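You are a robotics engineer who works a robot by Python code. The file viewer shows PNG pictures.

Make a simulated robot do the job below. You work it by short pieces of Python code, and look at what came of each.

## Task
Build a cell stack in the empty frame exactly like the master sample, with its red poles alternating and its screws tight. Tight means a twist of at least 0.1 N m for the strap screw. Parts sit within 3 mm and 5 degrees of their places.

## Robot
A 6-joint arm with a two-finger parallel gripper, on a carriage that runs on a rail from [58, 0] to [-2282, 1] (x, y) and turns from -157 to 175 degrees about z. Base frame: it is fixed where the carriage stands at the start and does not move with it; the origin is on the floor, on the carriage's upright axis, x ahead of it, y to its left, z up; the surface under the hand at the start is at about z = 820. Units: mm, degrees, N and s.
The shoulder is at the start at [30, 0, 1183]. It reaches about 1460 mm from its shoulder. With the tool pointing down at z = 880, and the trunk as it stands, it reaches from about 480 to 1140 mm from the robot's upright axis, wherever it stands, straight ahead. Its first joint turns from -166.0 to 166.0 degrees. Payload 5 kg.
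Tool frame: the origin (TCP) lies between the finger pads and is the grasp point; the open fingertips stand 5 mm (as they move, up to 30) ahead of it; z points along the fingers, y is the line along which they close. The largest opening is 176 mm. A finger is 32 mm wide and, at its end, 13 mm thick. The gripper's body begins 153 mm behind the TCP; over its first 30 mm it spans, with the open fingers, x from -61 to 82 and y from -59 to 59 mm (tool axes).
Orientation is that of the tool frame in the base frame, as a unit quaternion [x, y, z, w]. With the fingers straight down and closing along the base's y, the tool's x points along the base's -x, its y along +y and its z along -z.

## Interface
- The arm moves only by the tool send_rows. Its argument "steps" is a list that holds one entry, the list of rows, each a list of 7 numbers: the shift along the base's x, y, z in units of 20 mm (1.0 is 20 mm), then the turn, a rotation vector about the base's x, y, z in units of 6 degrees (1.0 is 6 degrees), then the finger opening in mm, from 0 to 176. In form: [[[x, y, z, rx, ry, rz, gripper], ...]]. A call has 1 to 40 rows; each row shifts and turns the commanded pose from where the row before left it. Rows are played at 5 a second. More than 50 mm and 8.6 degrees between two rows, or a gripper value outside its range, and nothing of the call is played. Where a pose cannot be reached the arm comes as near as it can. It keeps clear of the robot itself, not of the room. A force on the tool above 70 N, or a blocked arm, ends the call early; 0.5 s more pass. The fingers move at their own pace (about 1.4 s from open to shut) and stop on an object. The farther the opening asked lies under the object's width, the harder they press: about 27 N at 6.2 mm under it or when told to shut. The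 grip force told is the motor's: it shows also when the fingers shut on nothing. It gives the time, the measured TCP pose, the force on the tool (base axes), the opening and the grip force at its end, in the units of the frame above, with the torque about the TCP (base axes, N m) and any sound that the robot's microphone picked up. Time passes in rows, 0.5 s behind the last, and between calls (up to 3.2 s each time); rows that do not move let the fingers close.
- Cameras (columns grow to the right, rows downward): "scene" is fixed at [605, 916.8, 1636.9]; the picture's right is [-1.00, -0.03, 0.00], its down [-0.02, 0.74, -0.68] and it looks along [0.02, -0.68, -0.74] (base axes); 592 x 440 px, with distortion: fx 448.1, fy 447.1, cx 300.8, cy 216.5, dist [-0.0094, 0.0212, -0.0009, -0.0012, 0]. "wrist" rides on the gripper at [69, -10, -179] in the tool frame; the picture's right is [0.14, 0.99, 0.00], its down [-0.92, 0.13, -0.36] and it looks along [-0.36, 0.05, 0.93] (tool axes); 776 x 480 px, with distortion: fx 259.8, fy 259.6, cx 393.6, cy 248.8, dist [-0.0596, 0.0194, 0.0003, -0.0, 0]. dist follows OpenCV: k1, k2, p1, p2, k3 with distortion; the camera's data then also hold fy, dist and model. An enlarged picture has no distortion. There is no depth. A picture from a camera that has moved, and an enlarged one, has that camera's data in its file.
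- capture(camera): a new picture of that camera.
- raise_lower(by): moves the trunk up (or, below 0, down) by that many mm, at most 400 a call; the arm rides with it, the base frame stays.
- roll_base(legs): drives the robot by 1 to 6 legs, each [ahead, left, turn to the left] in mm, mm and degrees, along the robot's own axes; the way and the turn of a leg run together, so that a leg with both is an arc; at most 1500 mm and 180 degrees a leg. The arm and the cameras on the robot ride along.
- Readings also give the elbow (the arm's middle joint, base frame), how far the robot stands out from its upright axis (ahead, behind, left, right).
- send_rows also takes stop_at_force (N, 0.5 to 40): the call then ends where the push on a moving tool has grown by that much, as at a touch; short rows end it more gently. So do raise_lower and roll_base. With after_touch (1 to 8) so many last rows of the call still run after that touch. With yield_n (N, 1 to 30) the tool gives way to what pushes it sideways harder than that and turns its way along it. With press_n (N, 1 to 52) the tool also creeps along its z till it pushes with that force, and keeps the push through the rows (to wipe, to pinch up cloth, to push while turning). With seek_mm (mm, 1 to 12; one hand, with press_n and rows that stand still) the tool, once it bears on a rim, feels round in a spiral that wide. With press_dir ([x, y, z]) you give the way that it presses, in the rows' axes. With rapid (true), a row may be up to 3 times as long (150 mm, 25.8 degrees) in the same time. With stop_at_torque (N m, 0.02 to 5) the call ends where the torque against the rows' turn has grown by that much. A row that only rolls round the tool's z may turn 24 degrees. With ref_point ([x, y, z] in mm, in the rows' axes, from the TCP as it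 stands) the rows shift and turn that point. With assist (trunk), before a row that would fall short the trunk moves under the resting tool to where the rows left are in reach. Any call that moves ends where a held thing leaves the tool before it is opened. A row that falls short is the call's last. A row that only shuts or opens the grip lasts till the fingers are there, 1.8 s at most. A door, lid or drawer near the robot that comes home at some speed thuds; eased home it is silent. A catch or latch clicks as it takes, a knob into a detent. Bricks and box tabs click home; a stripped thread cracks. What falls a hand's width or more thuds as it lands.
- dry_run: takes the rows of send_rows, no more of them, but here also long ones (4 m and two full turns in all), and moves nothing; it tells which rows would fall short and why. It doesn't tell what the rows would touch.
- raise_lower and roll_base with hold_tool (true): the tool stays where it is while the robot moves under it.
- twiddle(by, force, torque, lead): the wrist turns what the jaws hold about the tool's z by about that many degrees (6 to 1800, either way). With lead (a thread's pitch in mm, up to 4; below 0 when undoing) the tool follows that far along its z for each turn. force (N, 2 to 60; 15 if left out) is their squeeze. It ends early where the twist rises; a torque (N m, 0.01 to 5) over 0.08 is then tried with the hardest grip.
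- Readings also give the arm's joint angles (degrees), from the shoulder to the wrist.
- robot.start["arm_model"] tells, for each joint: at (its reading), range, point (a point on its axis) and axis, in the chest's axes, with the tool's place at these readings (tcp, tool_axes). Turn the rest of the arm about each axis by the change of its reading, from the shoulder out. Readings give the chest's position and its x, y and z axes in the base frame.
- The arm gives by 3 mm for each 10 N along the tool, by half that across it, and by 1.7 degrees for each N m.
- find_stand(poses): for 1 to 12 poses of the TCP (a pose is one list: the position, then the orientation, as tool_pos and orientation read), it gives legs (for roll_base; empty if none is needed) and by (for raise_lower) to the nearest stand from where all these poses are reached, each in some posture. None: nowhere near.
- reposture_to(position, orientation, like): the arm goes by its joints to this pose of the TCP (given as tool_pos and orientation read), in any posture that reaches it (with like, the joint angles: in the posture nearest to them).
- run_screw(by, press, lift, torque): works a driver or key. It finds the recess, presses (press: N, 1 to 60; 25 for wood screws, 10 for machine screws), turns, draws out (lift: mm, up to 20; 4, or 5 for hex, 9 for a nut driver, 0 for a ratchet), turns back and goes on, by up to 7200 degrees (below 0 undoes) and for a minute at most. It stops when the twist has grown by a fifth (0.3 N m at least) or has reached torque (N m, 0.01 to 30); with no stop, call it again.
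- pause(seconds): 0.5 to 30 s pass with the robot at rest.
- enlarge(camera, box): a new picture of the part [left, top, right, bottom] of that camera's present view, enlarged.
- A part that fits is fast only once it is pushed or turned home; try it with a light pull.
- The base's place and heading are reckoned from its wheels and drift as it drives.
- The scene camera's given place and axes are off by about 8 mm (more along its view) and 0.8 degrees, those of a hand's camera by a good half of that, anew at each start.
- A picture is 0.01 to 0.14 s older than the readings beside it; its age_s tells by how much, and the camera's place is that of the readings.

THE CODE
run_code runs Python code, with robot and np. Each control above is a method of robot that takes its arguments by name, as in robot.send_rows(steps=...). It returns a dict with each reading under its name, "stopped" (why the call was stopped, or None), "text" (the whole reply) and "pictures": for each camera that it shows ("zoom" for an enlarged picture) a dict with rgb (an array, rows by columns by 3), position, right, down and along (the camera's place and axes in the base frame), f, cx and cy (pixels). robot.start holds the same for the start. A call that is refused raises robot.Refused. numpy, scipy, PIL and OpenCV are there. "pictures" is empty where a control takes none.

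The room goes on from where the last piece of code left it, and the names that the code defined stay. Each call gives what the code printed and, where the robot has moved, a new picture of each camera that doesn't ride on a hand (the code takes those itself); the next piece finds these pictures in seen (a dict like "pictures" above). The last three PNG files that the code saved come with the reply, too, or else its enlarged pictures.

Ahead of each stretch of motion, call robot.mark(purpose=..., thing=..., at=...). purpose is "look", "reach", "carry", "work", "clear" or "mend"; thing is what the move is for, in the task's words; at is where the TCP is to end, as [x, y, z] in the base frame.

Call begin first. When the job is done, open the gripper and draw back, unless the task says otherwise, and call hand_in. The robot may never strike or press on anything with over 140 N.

Request:
begin()

```text
The code runs in /workdir/runs/start0.
clock: 0.0
tool_pos: [809.4, 252.3, 1156.4]
orientation: [0.0, 1.0, 0.0, -0.001]
force: [0.4, 0.3, -0.6]
torque: [0.01, -0.01, -0.03]
width: 175.9
gripper_force: 0.1
joint angles: [-17.9, 33.6, 0.0, 88.4, 0.0, 58.0, 17.9]
elbow: [408.3, 120.6, 1700.9]
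trunk travel left (down, up): [-150.0, 200.0]
robot x, y, heading: [2.1, -0.9, -0.1]
stands out: [875.0, 2512.0, 372.0, 247.0]
chest position: [-0.6, 0.8, 1183.5]
chest axes: [[1.0, 0.0, 0.0], [0.0, 1.0, 0.0], [0.0, 0.0, 1.0]]
at 0 s; pictures: scene
```

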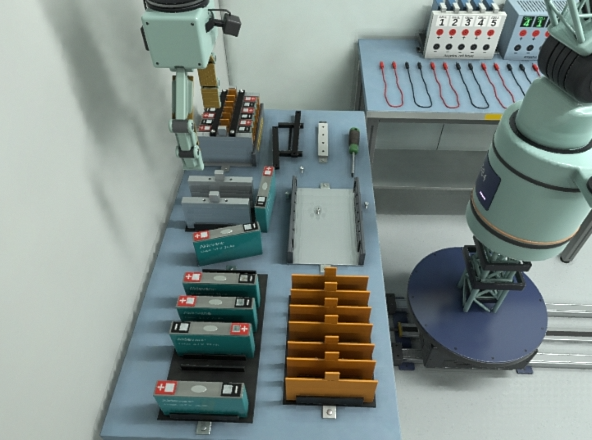

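```python
import numpy as np, cv2
from PIL import Image
print(robot.start.keys())
for k,v in robot.start.items():
    if k not in('pictures','text'): print(k,v)
for c,p in robot.start['pictures'].items():
    print(c,{k:v for k,v in p.items() if k!='rgb'})
r=robot.capture(camera='wrist')
p=r['pictures']['wrist']; print({k:v for k,v in p.items() if k!='rgb'})
Image.fromarray(p['rgb']).resize((1552,960),Image.LANCZOS).save('w0.png')
r=robot.enlarge(camera='scene',box=[180,70,280,180]); print(r['text']); z=r['pictures']['zoom']; print(z['rgb'].shape,{k:v for k,v in z.items() if k!='rgb'})
Image.fromarray(z['rgb']).save('z1.png')
r=robot.enlarge(camera='scene',box=[260,100,390,200]); z=r['pictures']['zoom']
Image.fromarray(z['rgb']).save('z2.png')
```

```text
dict_keys(['stopped', 'text', 'clock', 'tool_pos', 'orientation', 'force', 'torque', 'width', 'gripper_force', 'joint angles', 'elbow', 'trunk travel left (down, up)', 'robot x, y, heading', 'stands out', 'chest position', 'chest axes', 'pictures', 'arm_model'])
stopped None
clock 0.0
tool_pos [809.4, 252.3, 1156.4]
orientation [0.0, 1.0, 0.0, -0.001]
force [0.4, 0.3, -0.6]
torque [0.01, -0.01, -0.03]
width 175.9
gripper_force 0.1
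joint angles [-17.9, 33.6, 0.0, 88.4, 0.0, 58.0, 17.9]
elbow [408.3, 120.6, 1700.9]
trunk travel left (down, up) [-150.0, 200.0]
robot x, y, heading [2.1, -0.9, -0.1]
stands out [875.0, 2512.0, 372.0, 247.0]
chest position [-0.6, 0.8, 1183.5]
chest axes [[1.0, 0.0, 0.0], [0.0, 1.0, 0.0], [0.0, 0.0, 1.0]]
arm_model {'at': [-17.88, 33.58, 0.0, 88.41, -0.01, 58.01, 17.89], 'range': [[-164.0, 164.0], [-84.0, 118.0], [0.0, 0.0], [2.0, 147.0], [-164.0, 164.0], [-115.0, 115.0], [-172.0, 172.0]], 'point': [[30.0, 0.0, -178.0], [30.0, 0.0, 0.0], [132.6, 33.1, 162.4], [407.6, 121.8, 516.3], [551.8, 168.4, 474.8], [810.0, 251.7, 305.3], [810.0, 251.7, 235.3]], 'axis': [[0.0, 0.0, -1.0], [-0.3071, 0.9517, 0.0], [0.0, 0.0, 0.0], [-0.3071, 0.9517, 0.0], [0.8072, 0.2604, -0.5298], [-0.3071, 0.9517, -0.0001], [0.0, -0.0001, -1.0]], 'slides': [False, False, False, False, False, False, False], 'tcp': [810.0, 251.6, -27.7], 'tool_axes': [[-1.0, 0.0, 0.0], [0.0, 1.0, -0.0001], [0.0, -0.0001, -1.0]]}
scene {'position': array([ 605. ,  916.8, 1636.9]), 'right': array([-0.9997, -0.0255,  0.    ]), 'down': array([-0.0187,  0.7361, -0.6767]), 'along': array([ 0.0172, -0.6764, -0.7363]), 'f': 448.1, 'cx': 300.8, 'cy': 216.5, 'fy': 447.1, 'dist': array([-0.0094,  0.0212, -0.0009, -0.0012,  0.    ]), 'model': 'radial', 'age_s': 0.064}
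wrist {'position': array([ 740.4,  242.9, 1335. ]), 'right': array([-1.377e-01,  9.905e-01,  4.000e-04]), 'down': array([0.9236, 0.1282, 0.3615]), 'along': array([ 0.3579,  0.0501, -0.9324]), 'f': 259.8, 'cx': 393.6, 'cy': 248.8, 'fy': 259.6, 'dist': array([-0.0596,  0.0194,  0.0003, -0.    ,  0.    ]), 'model': 'radial', 'age_s': 0.046}
{'position': array([ 740.4,  242.9, 1335. ]), 'right': array([-1.377e-01,  9.905e-01,  4.000e-04]), 'down': array([0.9236, 0.1282, 0.3615]), 'along': array([ 0.3579,  0.0501, -0.9324]), 'f': 259.8, 'cx': 393.6, 'cy': 248.8, 'fy': 259.6, 'dist': array([-0.0596,  0.0194,  0.0003, -0.    ,  0.    ]), 'model': 'radial', 'age_s': 0.046}
4.03 times; it has an f, cx and cy of its own
(444, 592, 3) {'position': array([ 605. ,  916.8, 1636.9]), 'right': array([-0.9997, -0.0255,  0.    ]), 'down': array([-0.0187,  0.7361, -0.6767]), 'along': array([ 0.0172, -0.6764, -0.7363]), 'f': 1805.6, 'cx': 580.8, 'cy': 591.3, 'age_s': 0.064}
at 0 s; pictures: w0.png, z1.png, z2.png
```

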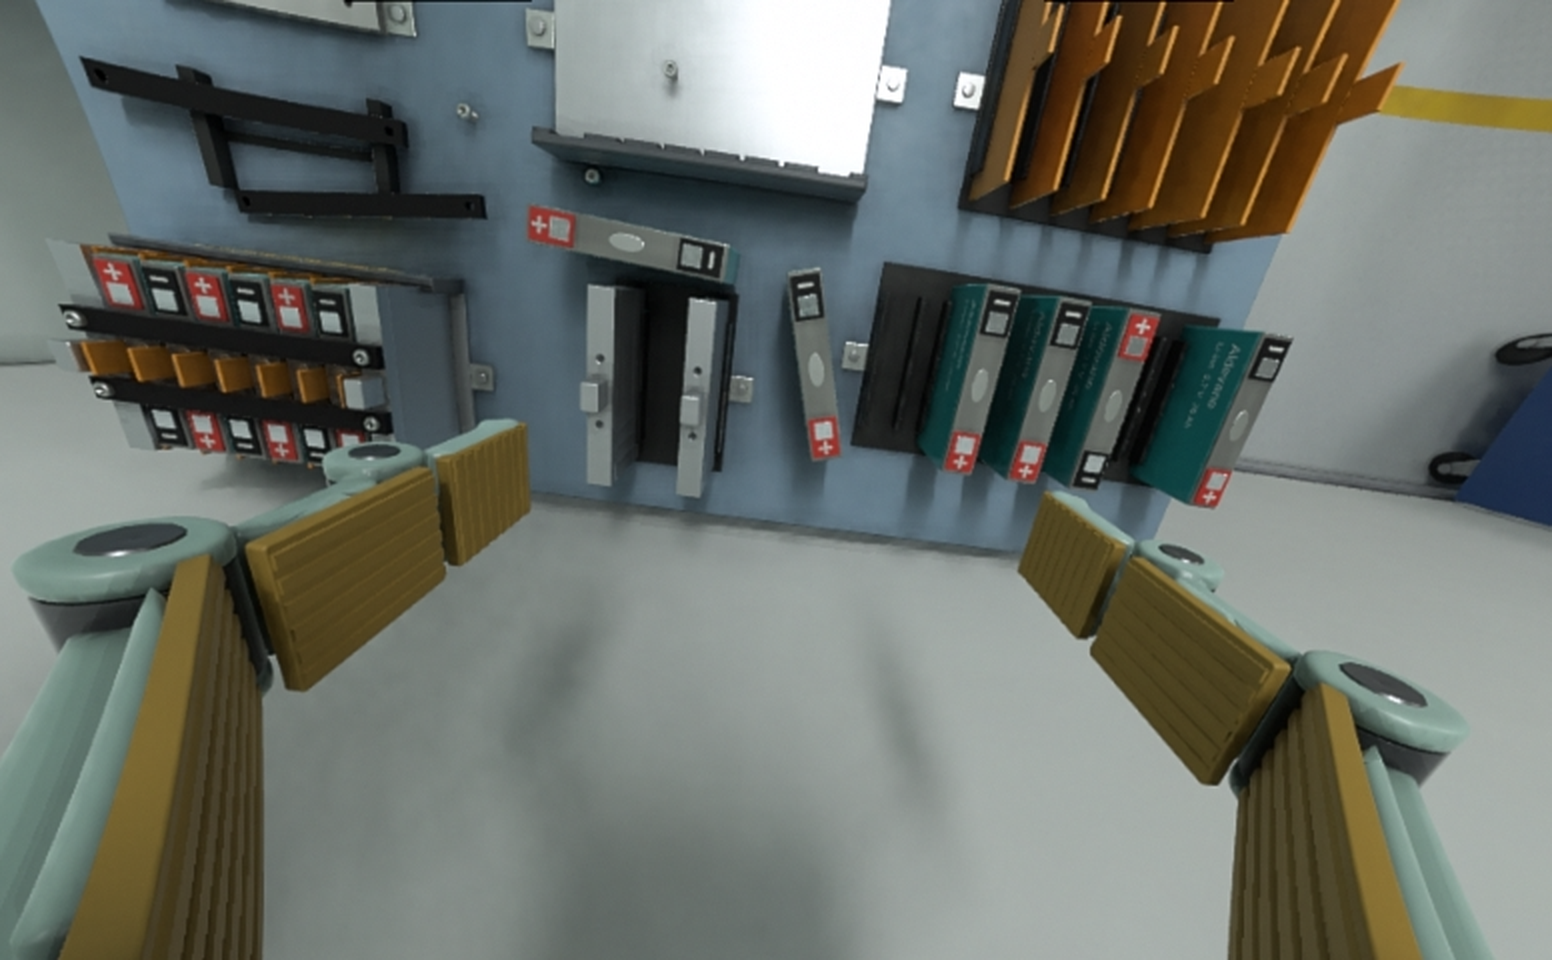

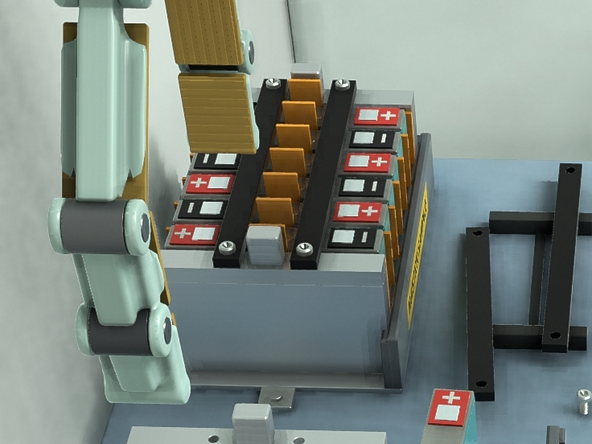

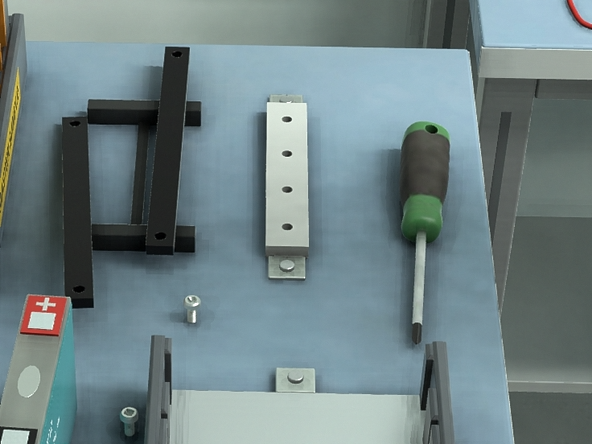

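```python
def zoom(cam,box,name,scale=2):
    r=robot.enlarge(camera=cam,box=box); z=r['pictures']['zoom']
    im=Image.fromarray(z['rgb'])
    if scale!=1: im=im.resize((im.width*scale,im.height*scale),Image.BICUBIC)
    im.save(name); return z
Z={}
Z['fr']=zoom('scene',[265,170,395,275],'z1.png')
Z['ep']=zoom('scene',[170,160,300,275],'z2.png')
Z['sp']=zoom('scene',[240,255,420,425],'z3.png')
```

```text
at 0 s; pictures: z1.png, z2.png, z3.png
```

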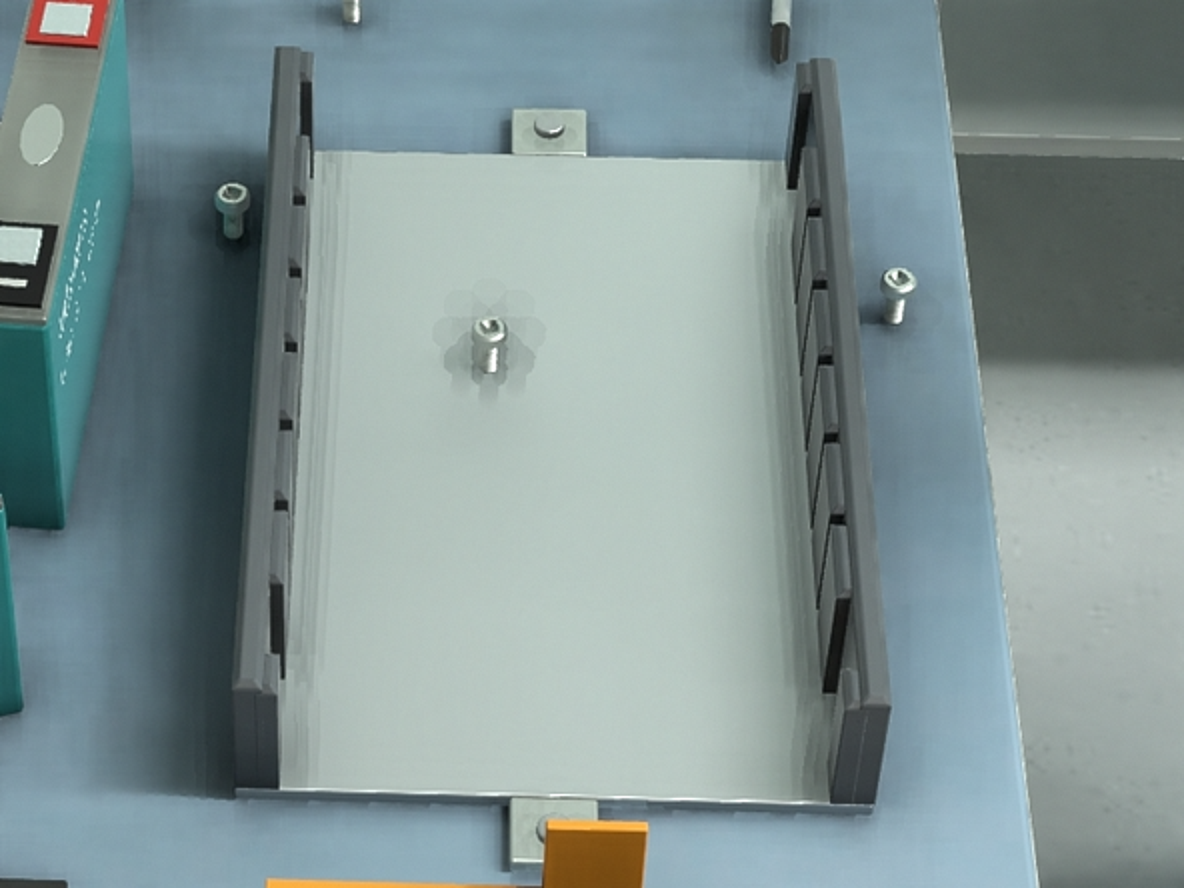

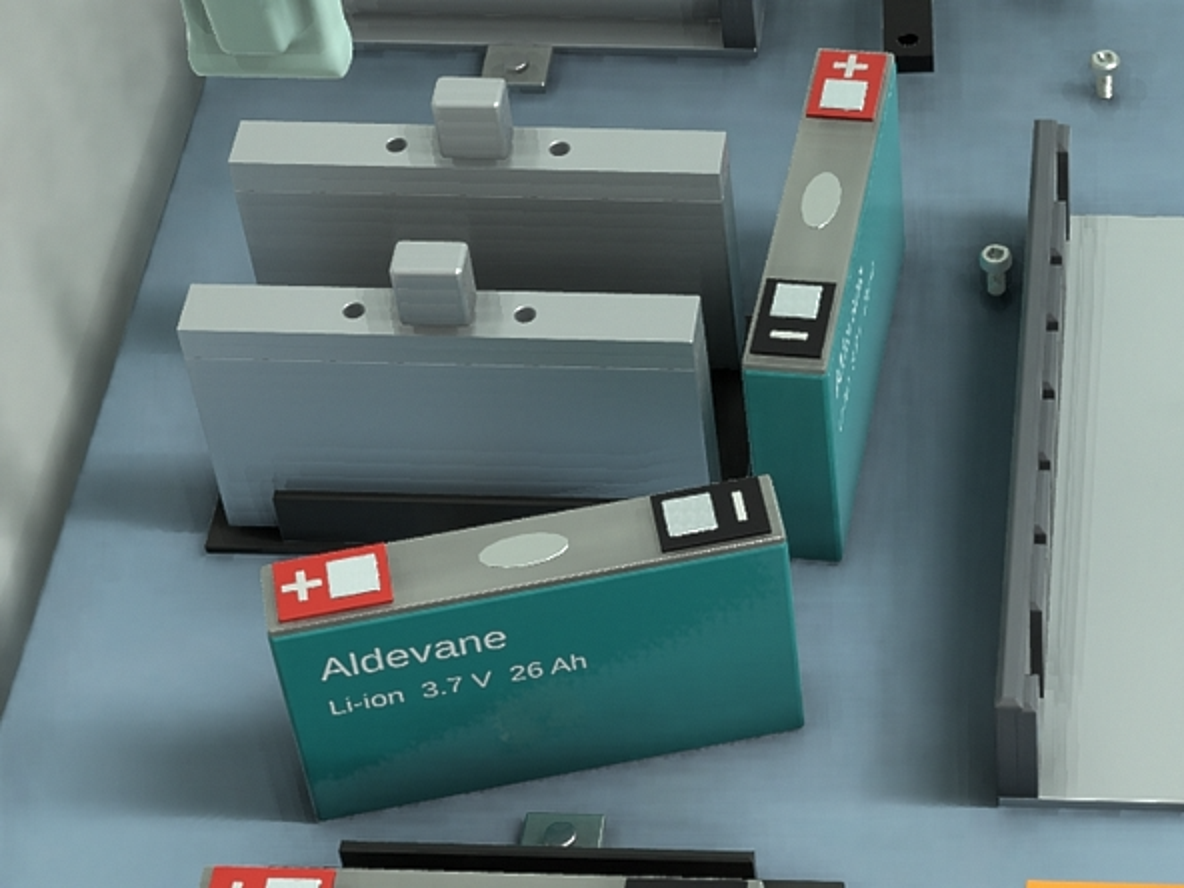

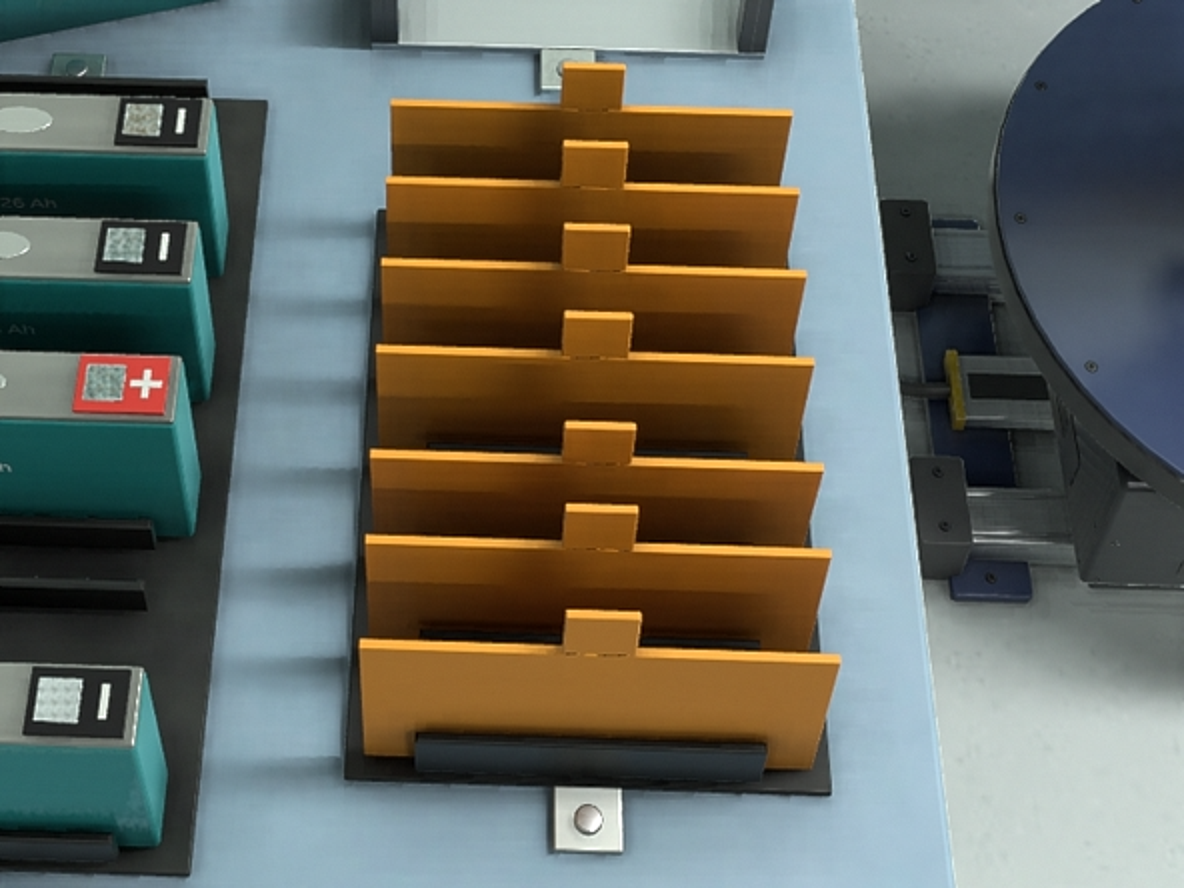

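```python
Z['wm']=zoom('wrist',[15,105,145,245],'z1.png')
Z['wm2']=zoom('wrist',[125,115,255,245],'z2.png')
Z['ws']=zoom('wrist',[25,0,265,125],'z3.png')
for k in ('wm','wm2','ws'): print({a:b for a,b in Z[k].items() if a!='rgb'},Z[k]['rgb'].shape)
```

```text
{'position': array([ 740.4,  242.9, 1335. ]), 'right': array([-1.377e-01,  9.905e-01,  4.000e-04]), 'down': array([0.9236, 0.1282, 0.3615]), 'along': array([ 0.3579,  0.0501, -0.9324]), 'f': 850.8, 'cx': 1378.3, 'cy': 494.0, 'age_s': 0.046} (481, 776, 3)
{'position': array([ 740.4,  242.9, 1335. ]), 'right': array([-1.377e-01,  9.905e-01,  4.000e-04]), 'down': array([0.9236, 0.1282, 0.3615]), 'along': array([ 0.3579,  0.0501, -0.9324]), 'f': 914.8, 'cx': 1131.6, 'cy': 494.7, 'age_s': 0.046} (481, 776, 3)
{'position': array([ 740.4,  242.9, 1335. ]), 'right': array([-1.377e-01,  9.905e-01,  4.000e-04]), 'down': array([0.9236, 0.1282, 0.3615]), 'along': array([ 0.3579,  0.0501, -0.9324]), 'f': 810.1, 'cx': 1187.2, 'cy': 813.3, 'age_s': 0.046} (481, 776, 3)
at 0 s; pictures: z1.png, z2.png, z3.png
```

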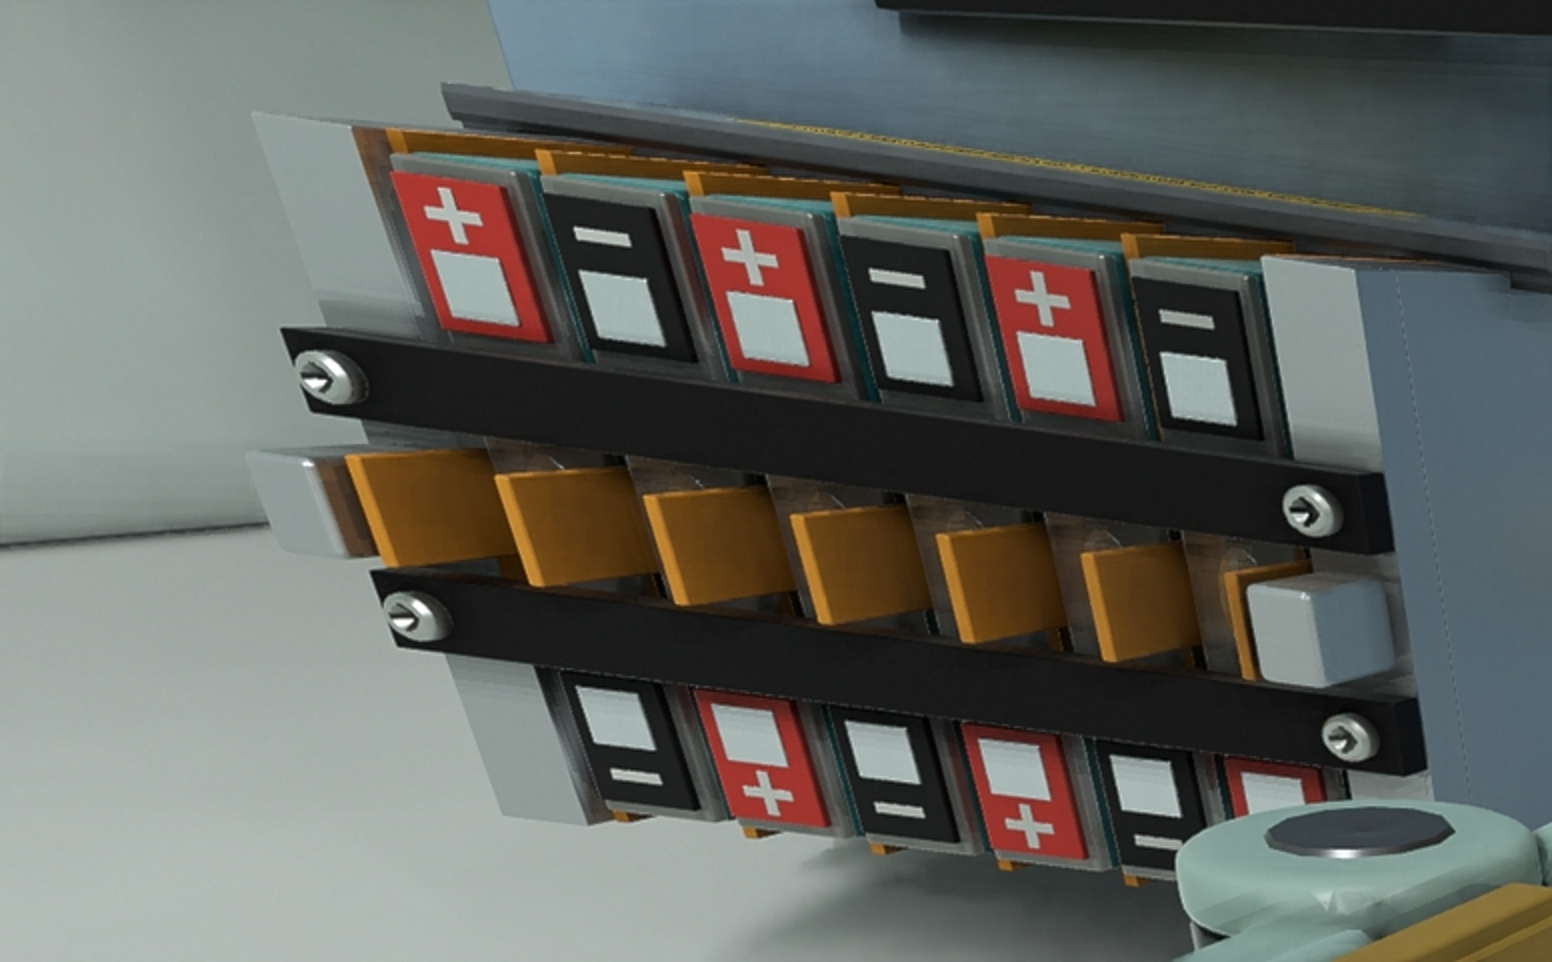

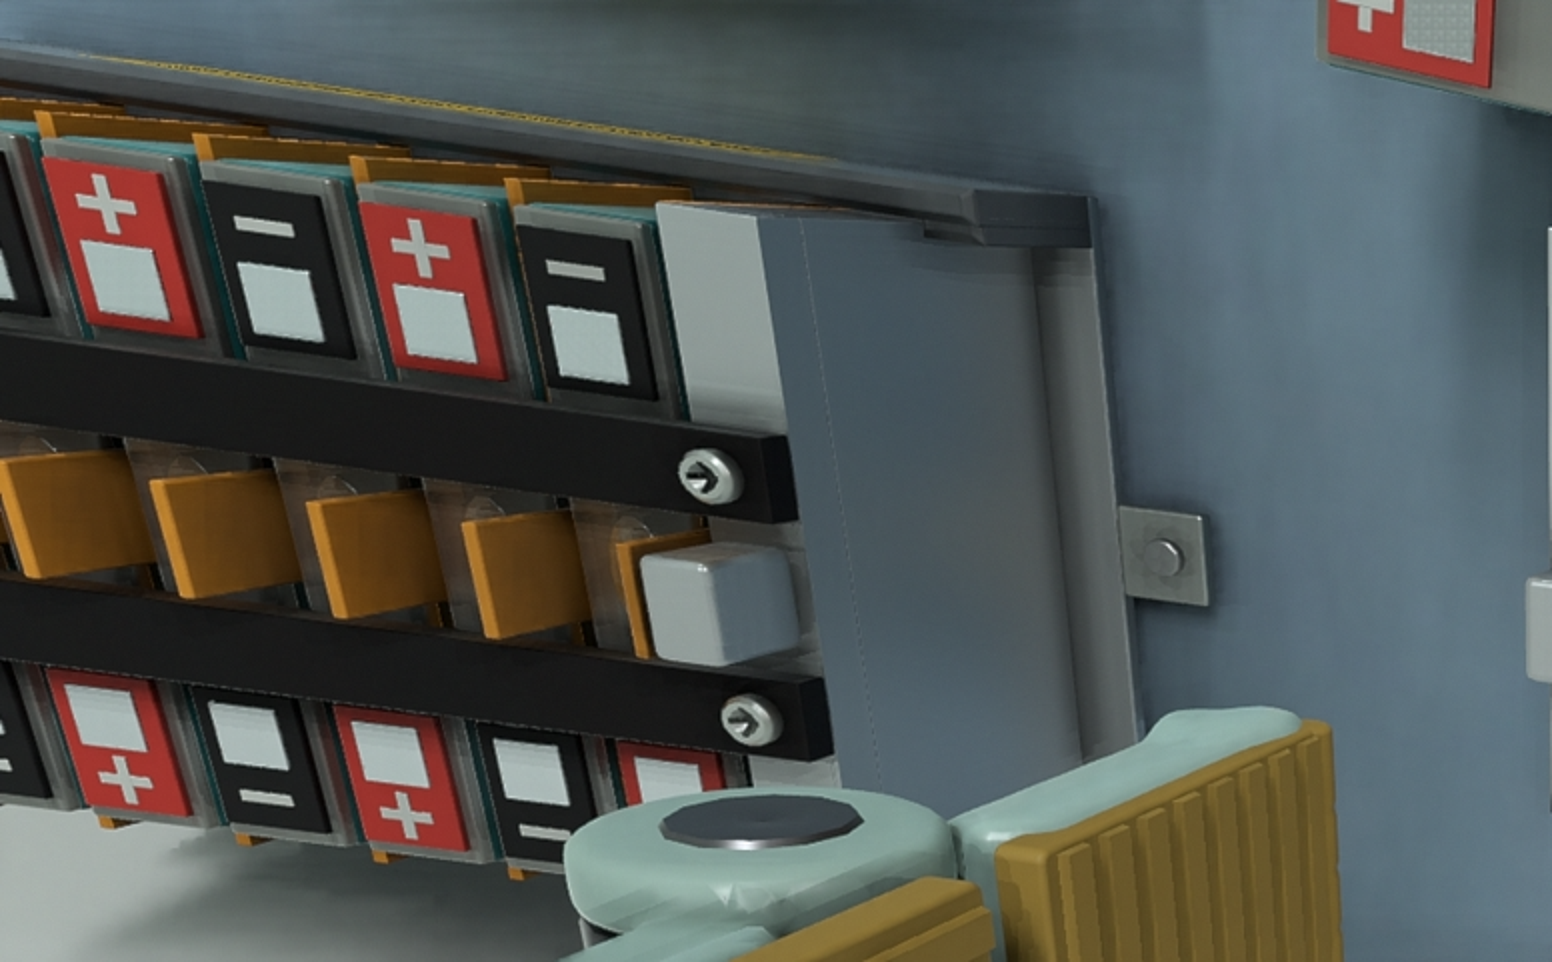

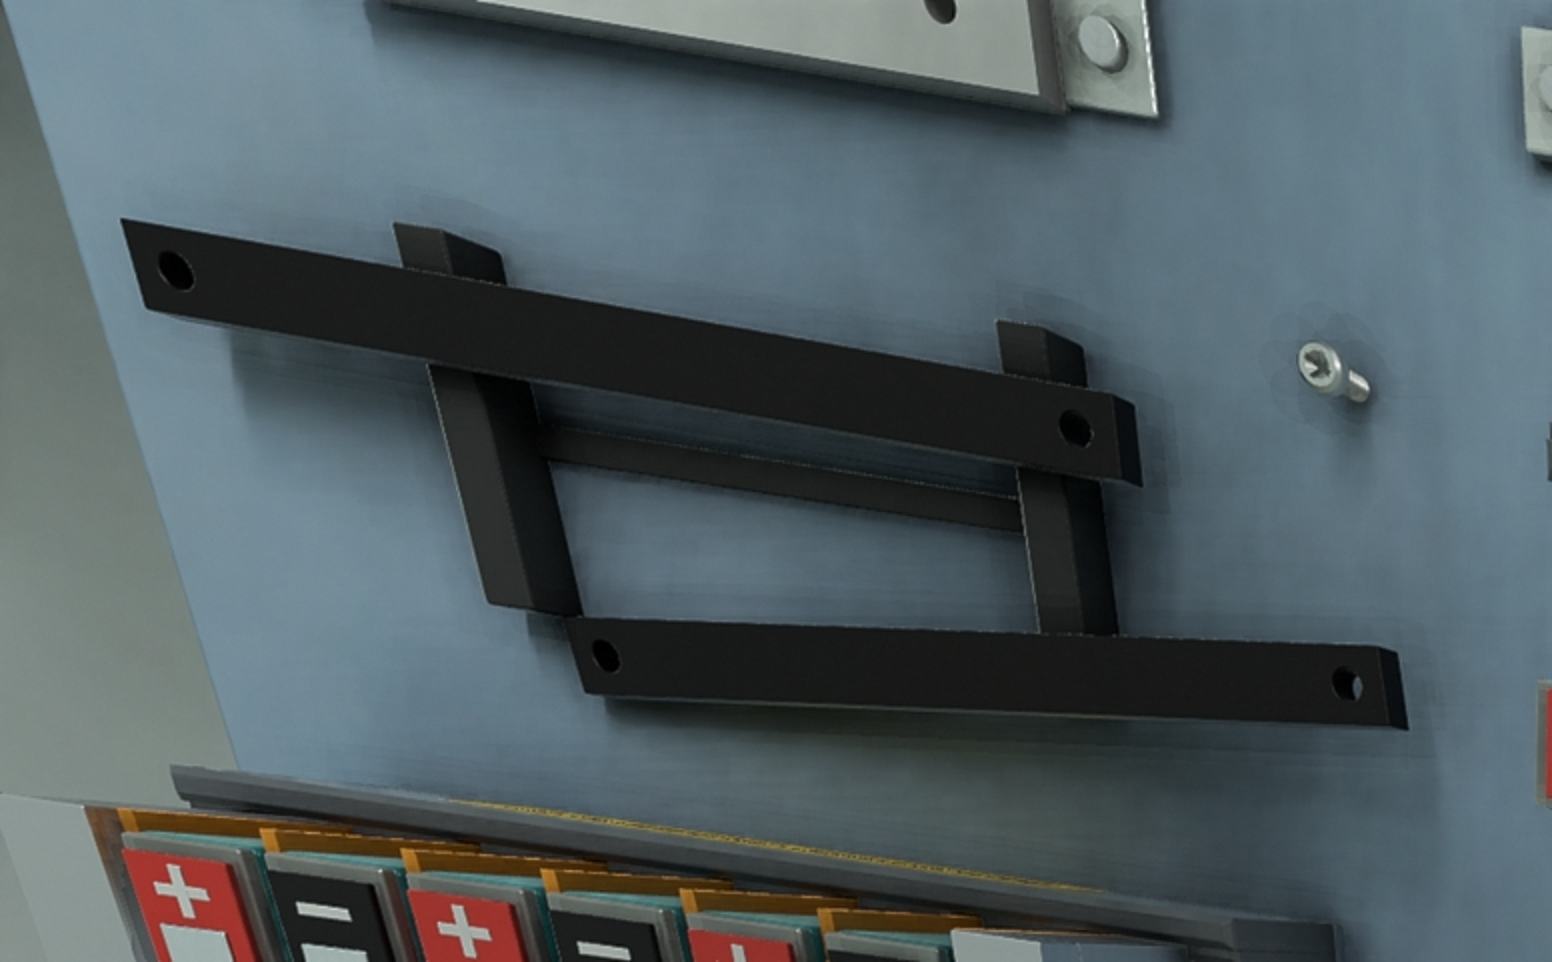

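```python
from scipy.spatial.transform import Rotation as Rot
from scipy.optimize import least_squares
import pickle
def camR(p): 
    M=np.array([p['right'],p['down'],p['along']],float).T
    U,_,Vt=np.linalg.svd(M); return U@Vt
def mosaic(cam,box,k,name=None):
    """undistorted, enlarged mosaic of the present view; returns picture dict with f=k*f0"""
    f0={'scene':448.1,'wrist':259.8}[cam]; W,H={'scene':(592,440),'wrist':(776,480)}[cam]
    l,t,rr,b=box; tw=W/k*0.8; th=H/k*0.8
    nx=int(np.ceil((rr-l)/(tw*0.85))); ny=int(np.ceil((b-t)/(th*0.85)))
    tiles=[]
    for i in range(nx):
        for j in range(ny):
            cx=l+(i+.5)*(rr-l)/nx; cy=t+(j+.5)*(b-t)/ny
            bx=[max(0,cx-tw/2),max(0,cy-th/2),min(W,cx+tw/2),min(H,cy+th/2)]
            tiles.append(robot.enlarge(camera=cam,box=[int(round(v)) for v in bx])['pictures']['zoom'])
    F=f0*k
    xs=[];ys=[]
    for z in tiles:
        h,w=z['rgb'].shape[:2]
        xs+=[(0-z['cx'])/z['f']*F,(w-z['cx'])/z['f']*F]; ys+=[(0-z['cy'])/z['f']*F,(h-z['cy'])/z['f']*F]
    cx=-np.floor(min(xs)); cy=-np.floor(min(ys)); Wd=int(max(xs)+cx); Hd=int(max(ys)+cy)
    acc=np.zeros((Hd,Wd,3),np.float32); wt=np.zeros((Hd,Wd),np.float32)
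    for z in tiles:
        h,w=z['rgb'].shape[:2]; s=F/z['f']
        A=np.array([[s,0,cx-s*z['cx']],[0,s,cy-s*z['cy']]])
        ww=np.outer(np.minimum(np.arange(h)+1,h-np.arange(h)),np.minimum(np.arange(w)+1,w-np.arange(w))).astype(np.float32)**2
        ww=cv2.warpAffine(ww,A,(Wd,Hd)); acc+=cv2.warpAffine(z['rgb'].astype(np.float32),A,(Wd,Hd),flags=cv2.INTER_CUBIC,borderMode=cv2.BORDER_REPLICATE)*ww[...,None]; wt+=ww
    out={a:v for a,v in tiles[0].items() if a!='rgb'}
    out.update(rgb=np.clip(acc/np.maximum(wt,1e-6)[...,None],0,255).astype(np.uint8),f=F,cx=cx,cy=cy,cam=cam)
    if name: Image.fromarray(out['rgb']).save(name)
    return out
import time; t0=time.time()
S0=mosaic('scene',[95,70,410,440],6); print(S0['rgb'].shape,S0['cx'],S0['cy'],time.time()-t0)
W0=mosaic('wrist',[10,0,720,330],4); print(W0['rgb'].shape,W0['cx'],W0['cy'],time.time()-t0)
W0['tcp']=np.array(robot.start['tool_pos']); W0['q']=np.array(robot.start['orientation'])
Image.fromarray(S0['rgb']).save('S0.png'); Image.fromarray(W0['rgb']).save('W0.png')
```

```text
(2282, 1989, 3) 1283.0 922.0 51.19934034347534
(1452, 3095, 3) 1656.0 1044.0 97.83840584754944
at 0 s; pictures: none, as the robot has not moved
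```

```python
def crop(P,box,name,s=2,grid=50,pts=None,lines=None,gamma=1.0):
    l,t,r,b=[int(v) for v in box]
    A=np.array([[s,0,-l*s],[0,s,-t*s]],float)
    im=cv2.warpAffine(P['rgb'],A,(int((r-l)*s),int((b-t)*s)),flags=cv2.INTER_CUBIC)
    if gamma!=1: im=(255*(im/255.)**gamma).astype(np.uint8)
    im=np.ascontiguousarray(im)
    if grid:
        for x in range((l//grid+1)*grid,r,grid):
            X=int((x-l)*s); cv2.line(im,(X,0),(X,8),(255,255,0),1); cv2.putText(im,str(x),(X-14,20),0,0.38,(255,255,0),1)
            for y in range((t//grid+1)*grid,b,grid):
                Y=int((y-t)*s); cv2.drawMarker(im,(X,Y),(255,255,0),cv2.MARKER_CROSS,5,1)
        for y in range((t//grid+1)*grid,b,grid):
            Y=int((y-t)*s); cv2.putText(im,str(y),(2,Y+4),0,0.38,(255,255,0),1)
    if pts is not None:
        for q in pts:
            cv2.circle(im,(int(round((q[0]-l)*s*16)),int(round((q[1]-t)*s*16))),32,(255,0,255),1,cv2.LINE_AA,4)
    if lines is not None:
        for a,bb in lines:
            cv2.line(im,(int(round((a[0]-l)*s*16)),int(round((a[1]-t)*s*16))),(int(round((bb[0]-l)*s*16)),int(round((bb[1]-t)*s*16))),(255,0,255),1,cv2.LINE_AA,4)
    if name: Image.fromarray(im).save(name)
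    return im
crop(S0,[0,0,1989,2282],'a.png',s=0.7,grid=100)
crop(W0,[0,0,3095,1452],'b.png',s=0.6,grid=100)
```

```text
at 0 s; pictures: a.png, b.png
```

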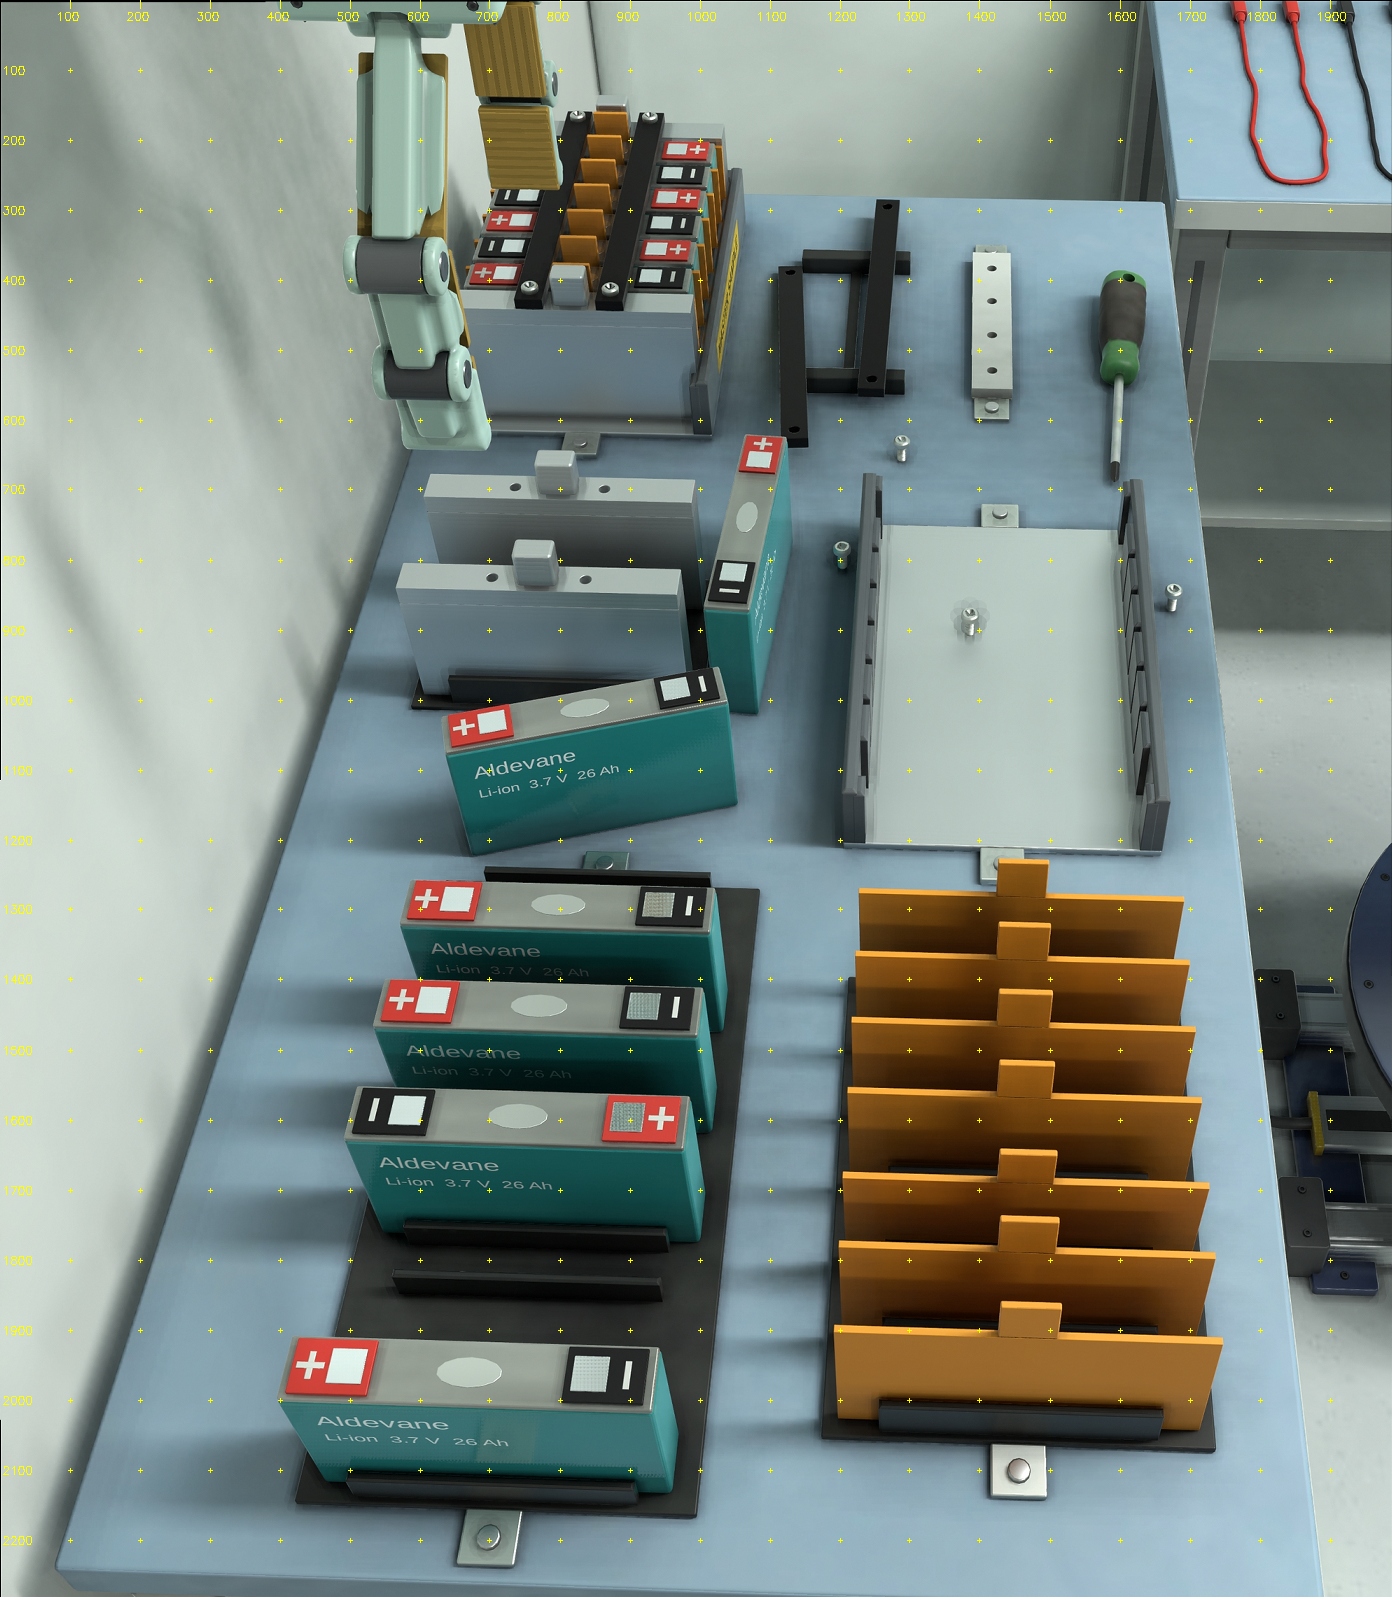

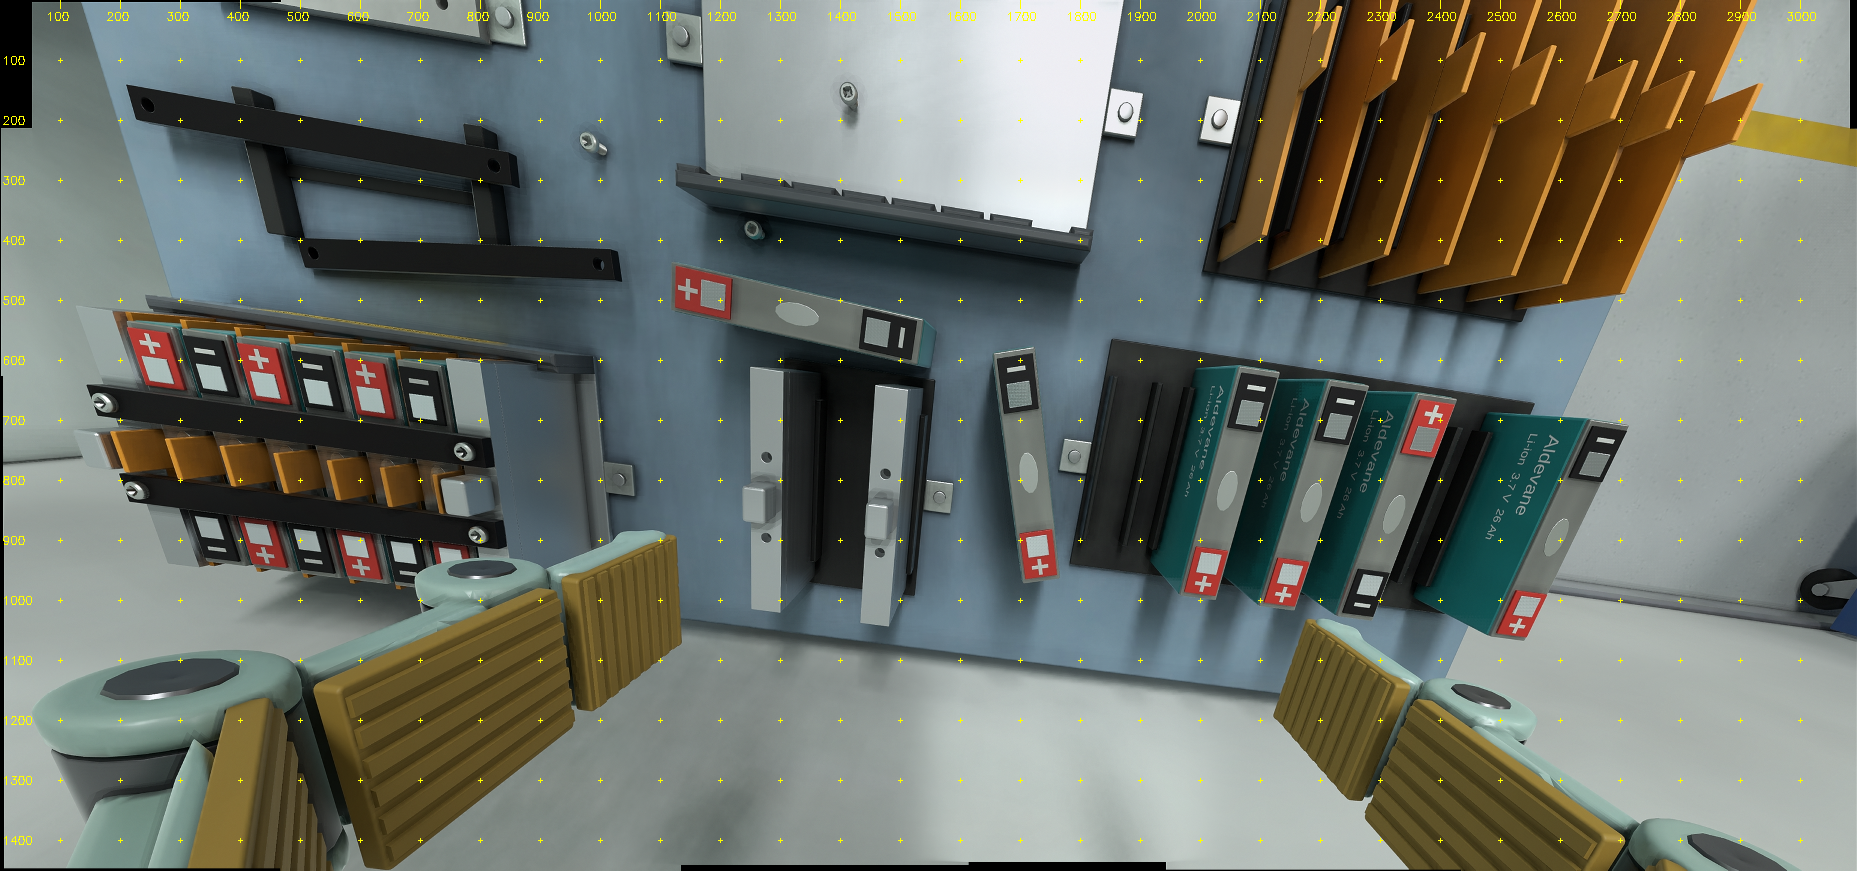

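```python
def sheet(P,pts,name,h=30,s=4,cols=7,gamma=1.0):
    tiles=[]
    for k,(u,v) in pts.items():
        A=np.array([[s,0,-(u-h)*s],[0,s,-(v-h)*s]],float)
        im=cv2.warpAffine(P['rgb'],A,(2*h*s,2*h*s),flags=cv2.INTER_CUBIC)
        if gamma!=1: im=(255*(im/255.)**gamma).astype(np.uint8)
        c=h*s
        for d in range(-h+h%5,h,5):
            L=4 if d%10 else 8
            cv2.line(im,(c+d*s,2*c-L),(c+d*s,2*c),(255,255,0),1); cv2.line(im,(0,c+d*s),(L,c+d*s),(255,255,0),1)
        cv2.drawMarker(im,(c,c),(255,0,255),cv2.MARKER_CROSS,9,1)
        cv2.putText(im,str(k),(4,14),0,0.5,(0,255,255),1); cv2.rectangle(im,(0,0),(2*c-1,2*c-1),(0,0,0),1)
        tiles.append(im)
    while len(tiles)%cols: tiles.append(np.zeros_like(tiles[0]))
    Image.fromarray(np.vstack([np.hstack(tiles[i:i+cols]) for i in range(0,len(tiles),cols)])).save(name)
raw={'fb0':((1000,514),(681,35)),'tb0':((604,862),(1074,456)),'mb':((582,443),(620,480)),'kb':((992,407),(504,15)),
'e1a':((515,487),(766,538)),'e1b':((604,489),(766,457)),'e2a':((492,577),(880,552)),'e2b':((585,580),(885,473)),
'cA':((746,517),(797,314)),'cB':((585,707),(1029,472)),'cC':((558,905),(1227,489)),'cD':((538,1005),(1312,501)),'cE':((518,1116),(1394,514)),'cF':((469,1371),(1556,537)),
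's1a':((887,206),(147,104)),'s1b':((871,379),(493,165)),'s2a':((790,272),(313,253)),'s2b':((794,429),(599,264)),
'm1':((577,115),(133,490)),'m2':((650,116),(101,402)),'m3':((529,286),(477,535)),'m4':((610,288),(463,452)),
'sc1':((902,440),(588,141)),'sc2':((842,548),(752,229)),'sc3':((970,614),(848,92)),'kh4':((992,370),(442,3))}
pS={k:np.array(v[0])/0.7 for k,v in raw.items()}; pW={k:np.array(v[1])/0.6 for k,v in raw.items()}
sheet(S0,pS,'a.png',h=45,s=3,cols=7,gamma=0.7); sheet(W0,pW,'b.png',h=45,s=3,cols=7,gamma=0.7)
def ray(P,uv):
    d=camR(P)@np.array([(uv[0]-P['cx'])/P['f'],(uv[1]-P['cy'])/P['f'],1.]); return np.array(P['position'],float),d/np.linalg.norm(d)
def proj(P,X):
    X=np.atleast_2d(np.array(X,float)); c=(X-P['position'])@camR(P); o=np.c_[c[:,0]/c[:,2]*P['f']+P['cx'],c[:,1]/c[:,2]*P['f']+P['cy']]
    return o if len(o)>1 else o[0]
def onz(P,uv,z):
    o,d=ray(P,uv); return o+d*(z-o[2])/d[2]
def tri(obs):
    A=np.zeros((3,3));b=np.zeros(3);rs=[ray(P,uv) for P,uv in obs]
    for o,d in rs:
        M=np.eye(3)-np.outer(d,d);A+=M;b+=M@o
    X=np.linalg.solve(A,b); return X,[round(float(np.linalg.norm(np.cross(X-o,d))),2) for o,d in rs]
np.set_printoptions(precision=2,suppress=True,linewidth=150)
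for k in raw: print(k,*tri([(S0,pS[k]),(W0,pW[k])]))
```

```text
fb0 [553.19   0.42 778.46] [9.08, 9.08]
tb0 [782.89 315.97 804.32] [2.71, 2.71]
mb [861.66 -86.   751.67] [6.81, 6.81]
kb [ 556.27 -125.54  766.78] [10.79, 10.79]
e1a [863.83  87.19 869.69] [7.43, 7.43]
e1b [807.81  84.72 865.44] [4.24, 4.24]
e2a [860.07 175.11 881.7 ] [6.84, 6.84]
e2b [805.47 173.52 877.62] [4.2, 4.2]
cA [715.33 105.15 864.17] [0.91, 0.91]
cB [789.97 275.16 885.91] [3.8, 3.8]
cC [781.45 410.84 900.75] [3.12, 3.12]
cD [780.99 468.59 906.07] [2.92, 2.92]
cE [780.92 525.26 909.13] [3.5, 3.5]
cF [780.49 636.86 915.07] [3.19, 3.19]
s1a [ 639.75 -419.04  738.22] [13.11, 13.11]
s1b [ 645.45 -149.89  766.64] [7.55, 7.55]
s2a [ 721.28 -360.22  704.52] [6.33, 6.33]
s2b [699.05 -70.41 782.76] [3.16, 3.16]
m1 [ 947.48 -599.66  698.64] [9.9, 9.9]
m2 [ 879.27 -643.67  668.68] [0.73, 0.73]
m3 [ 898.83 -149.75  842.14] [9.36, 9.36]
m4 [ 841.35 -163.22  828.73] [5.17, 5.17]
sc1 [621.68 -72.81 775.6 ] [6.85, 6.85]
sc2 [660.03  47.96 785.24] [3.62, 3.62]
sc3 [575.71 121.75 805.85] [6.44, 6.44]
kh4 [ 556.14 -165.63  768.53] [10.99, 10.99]
at 0 s; pictures: a.png, b.png
```

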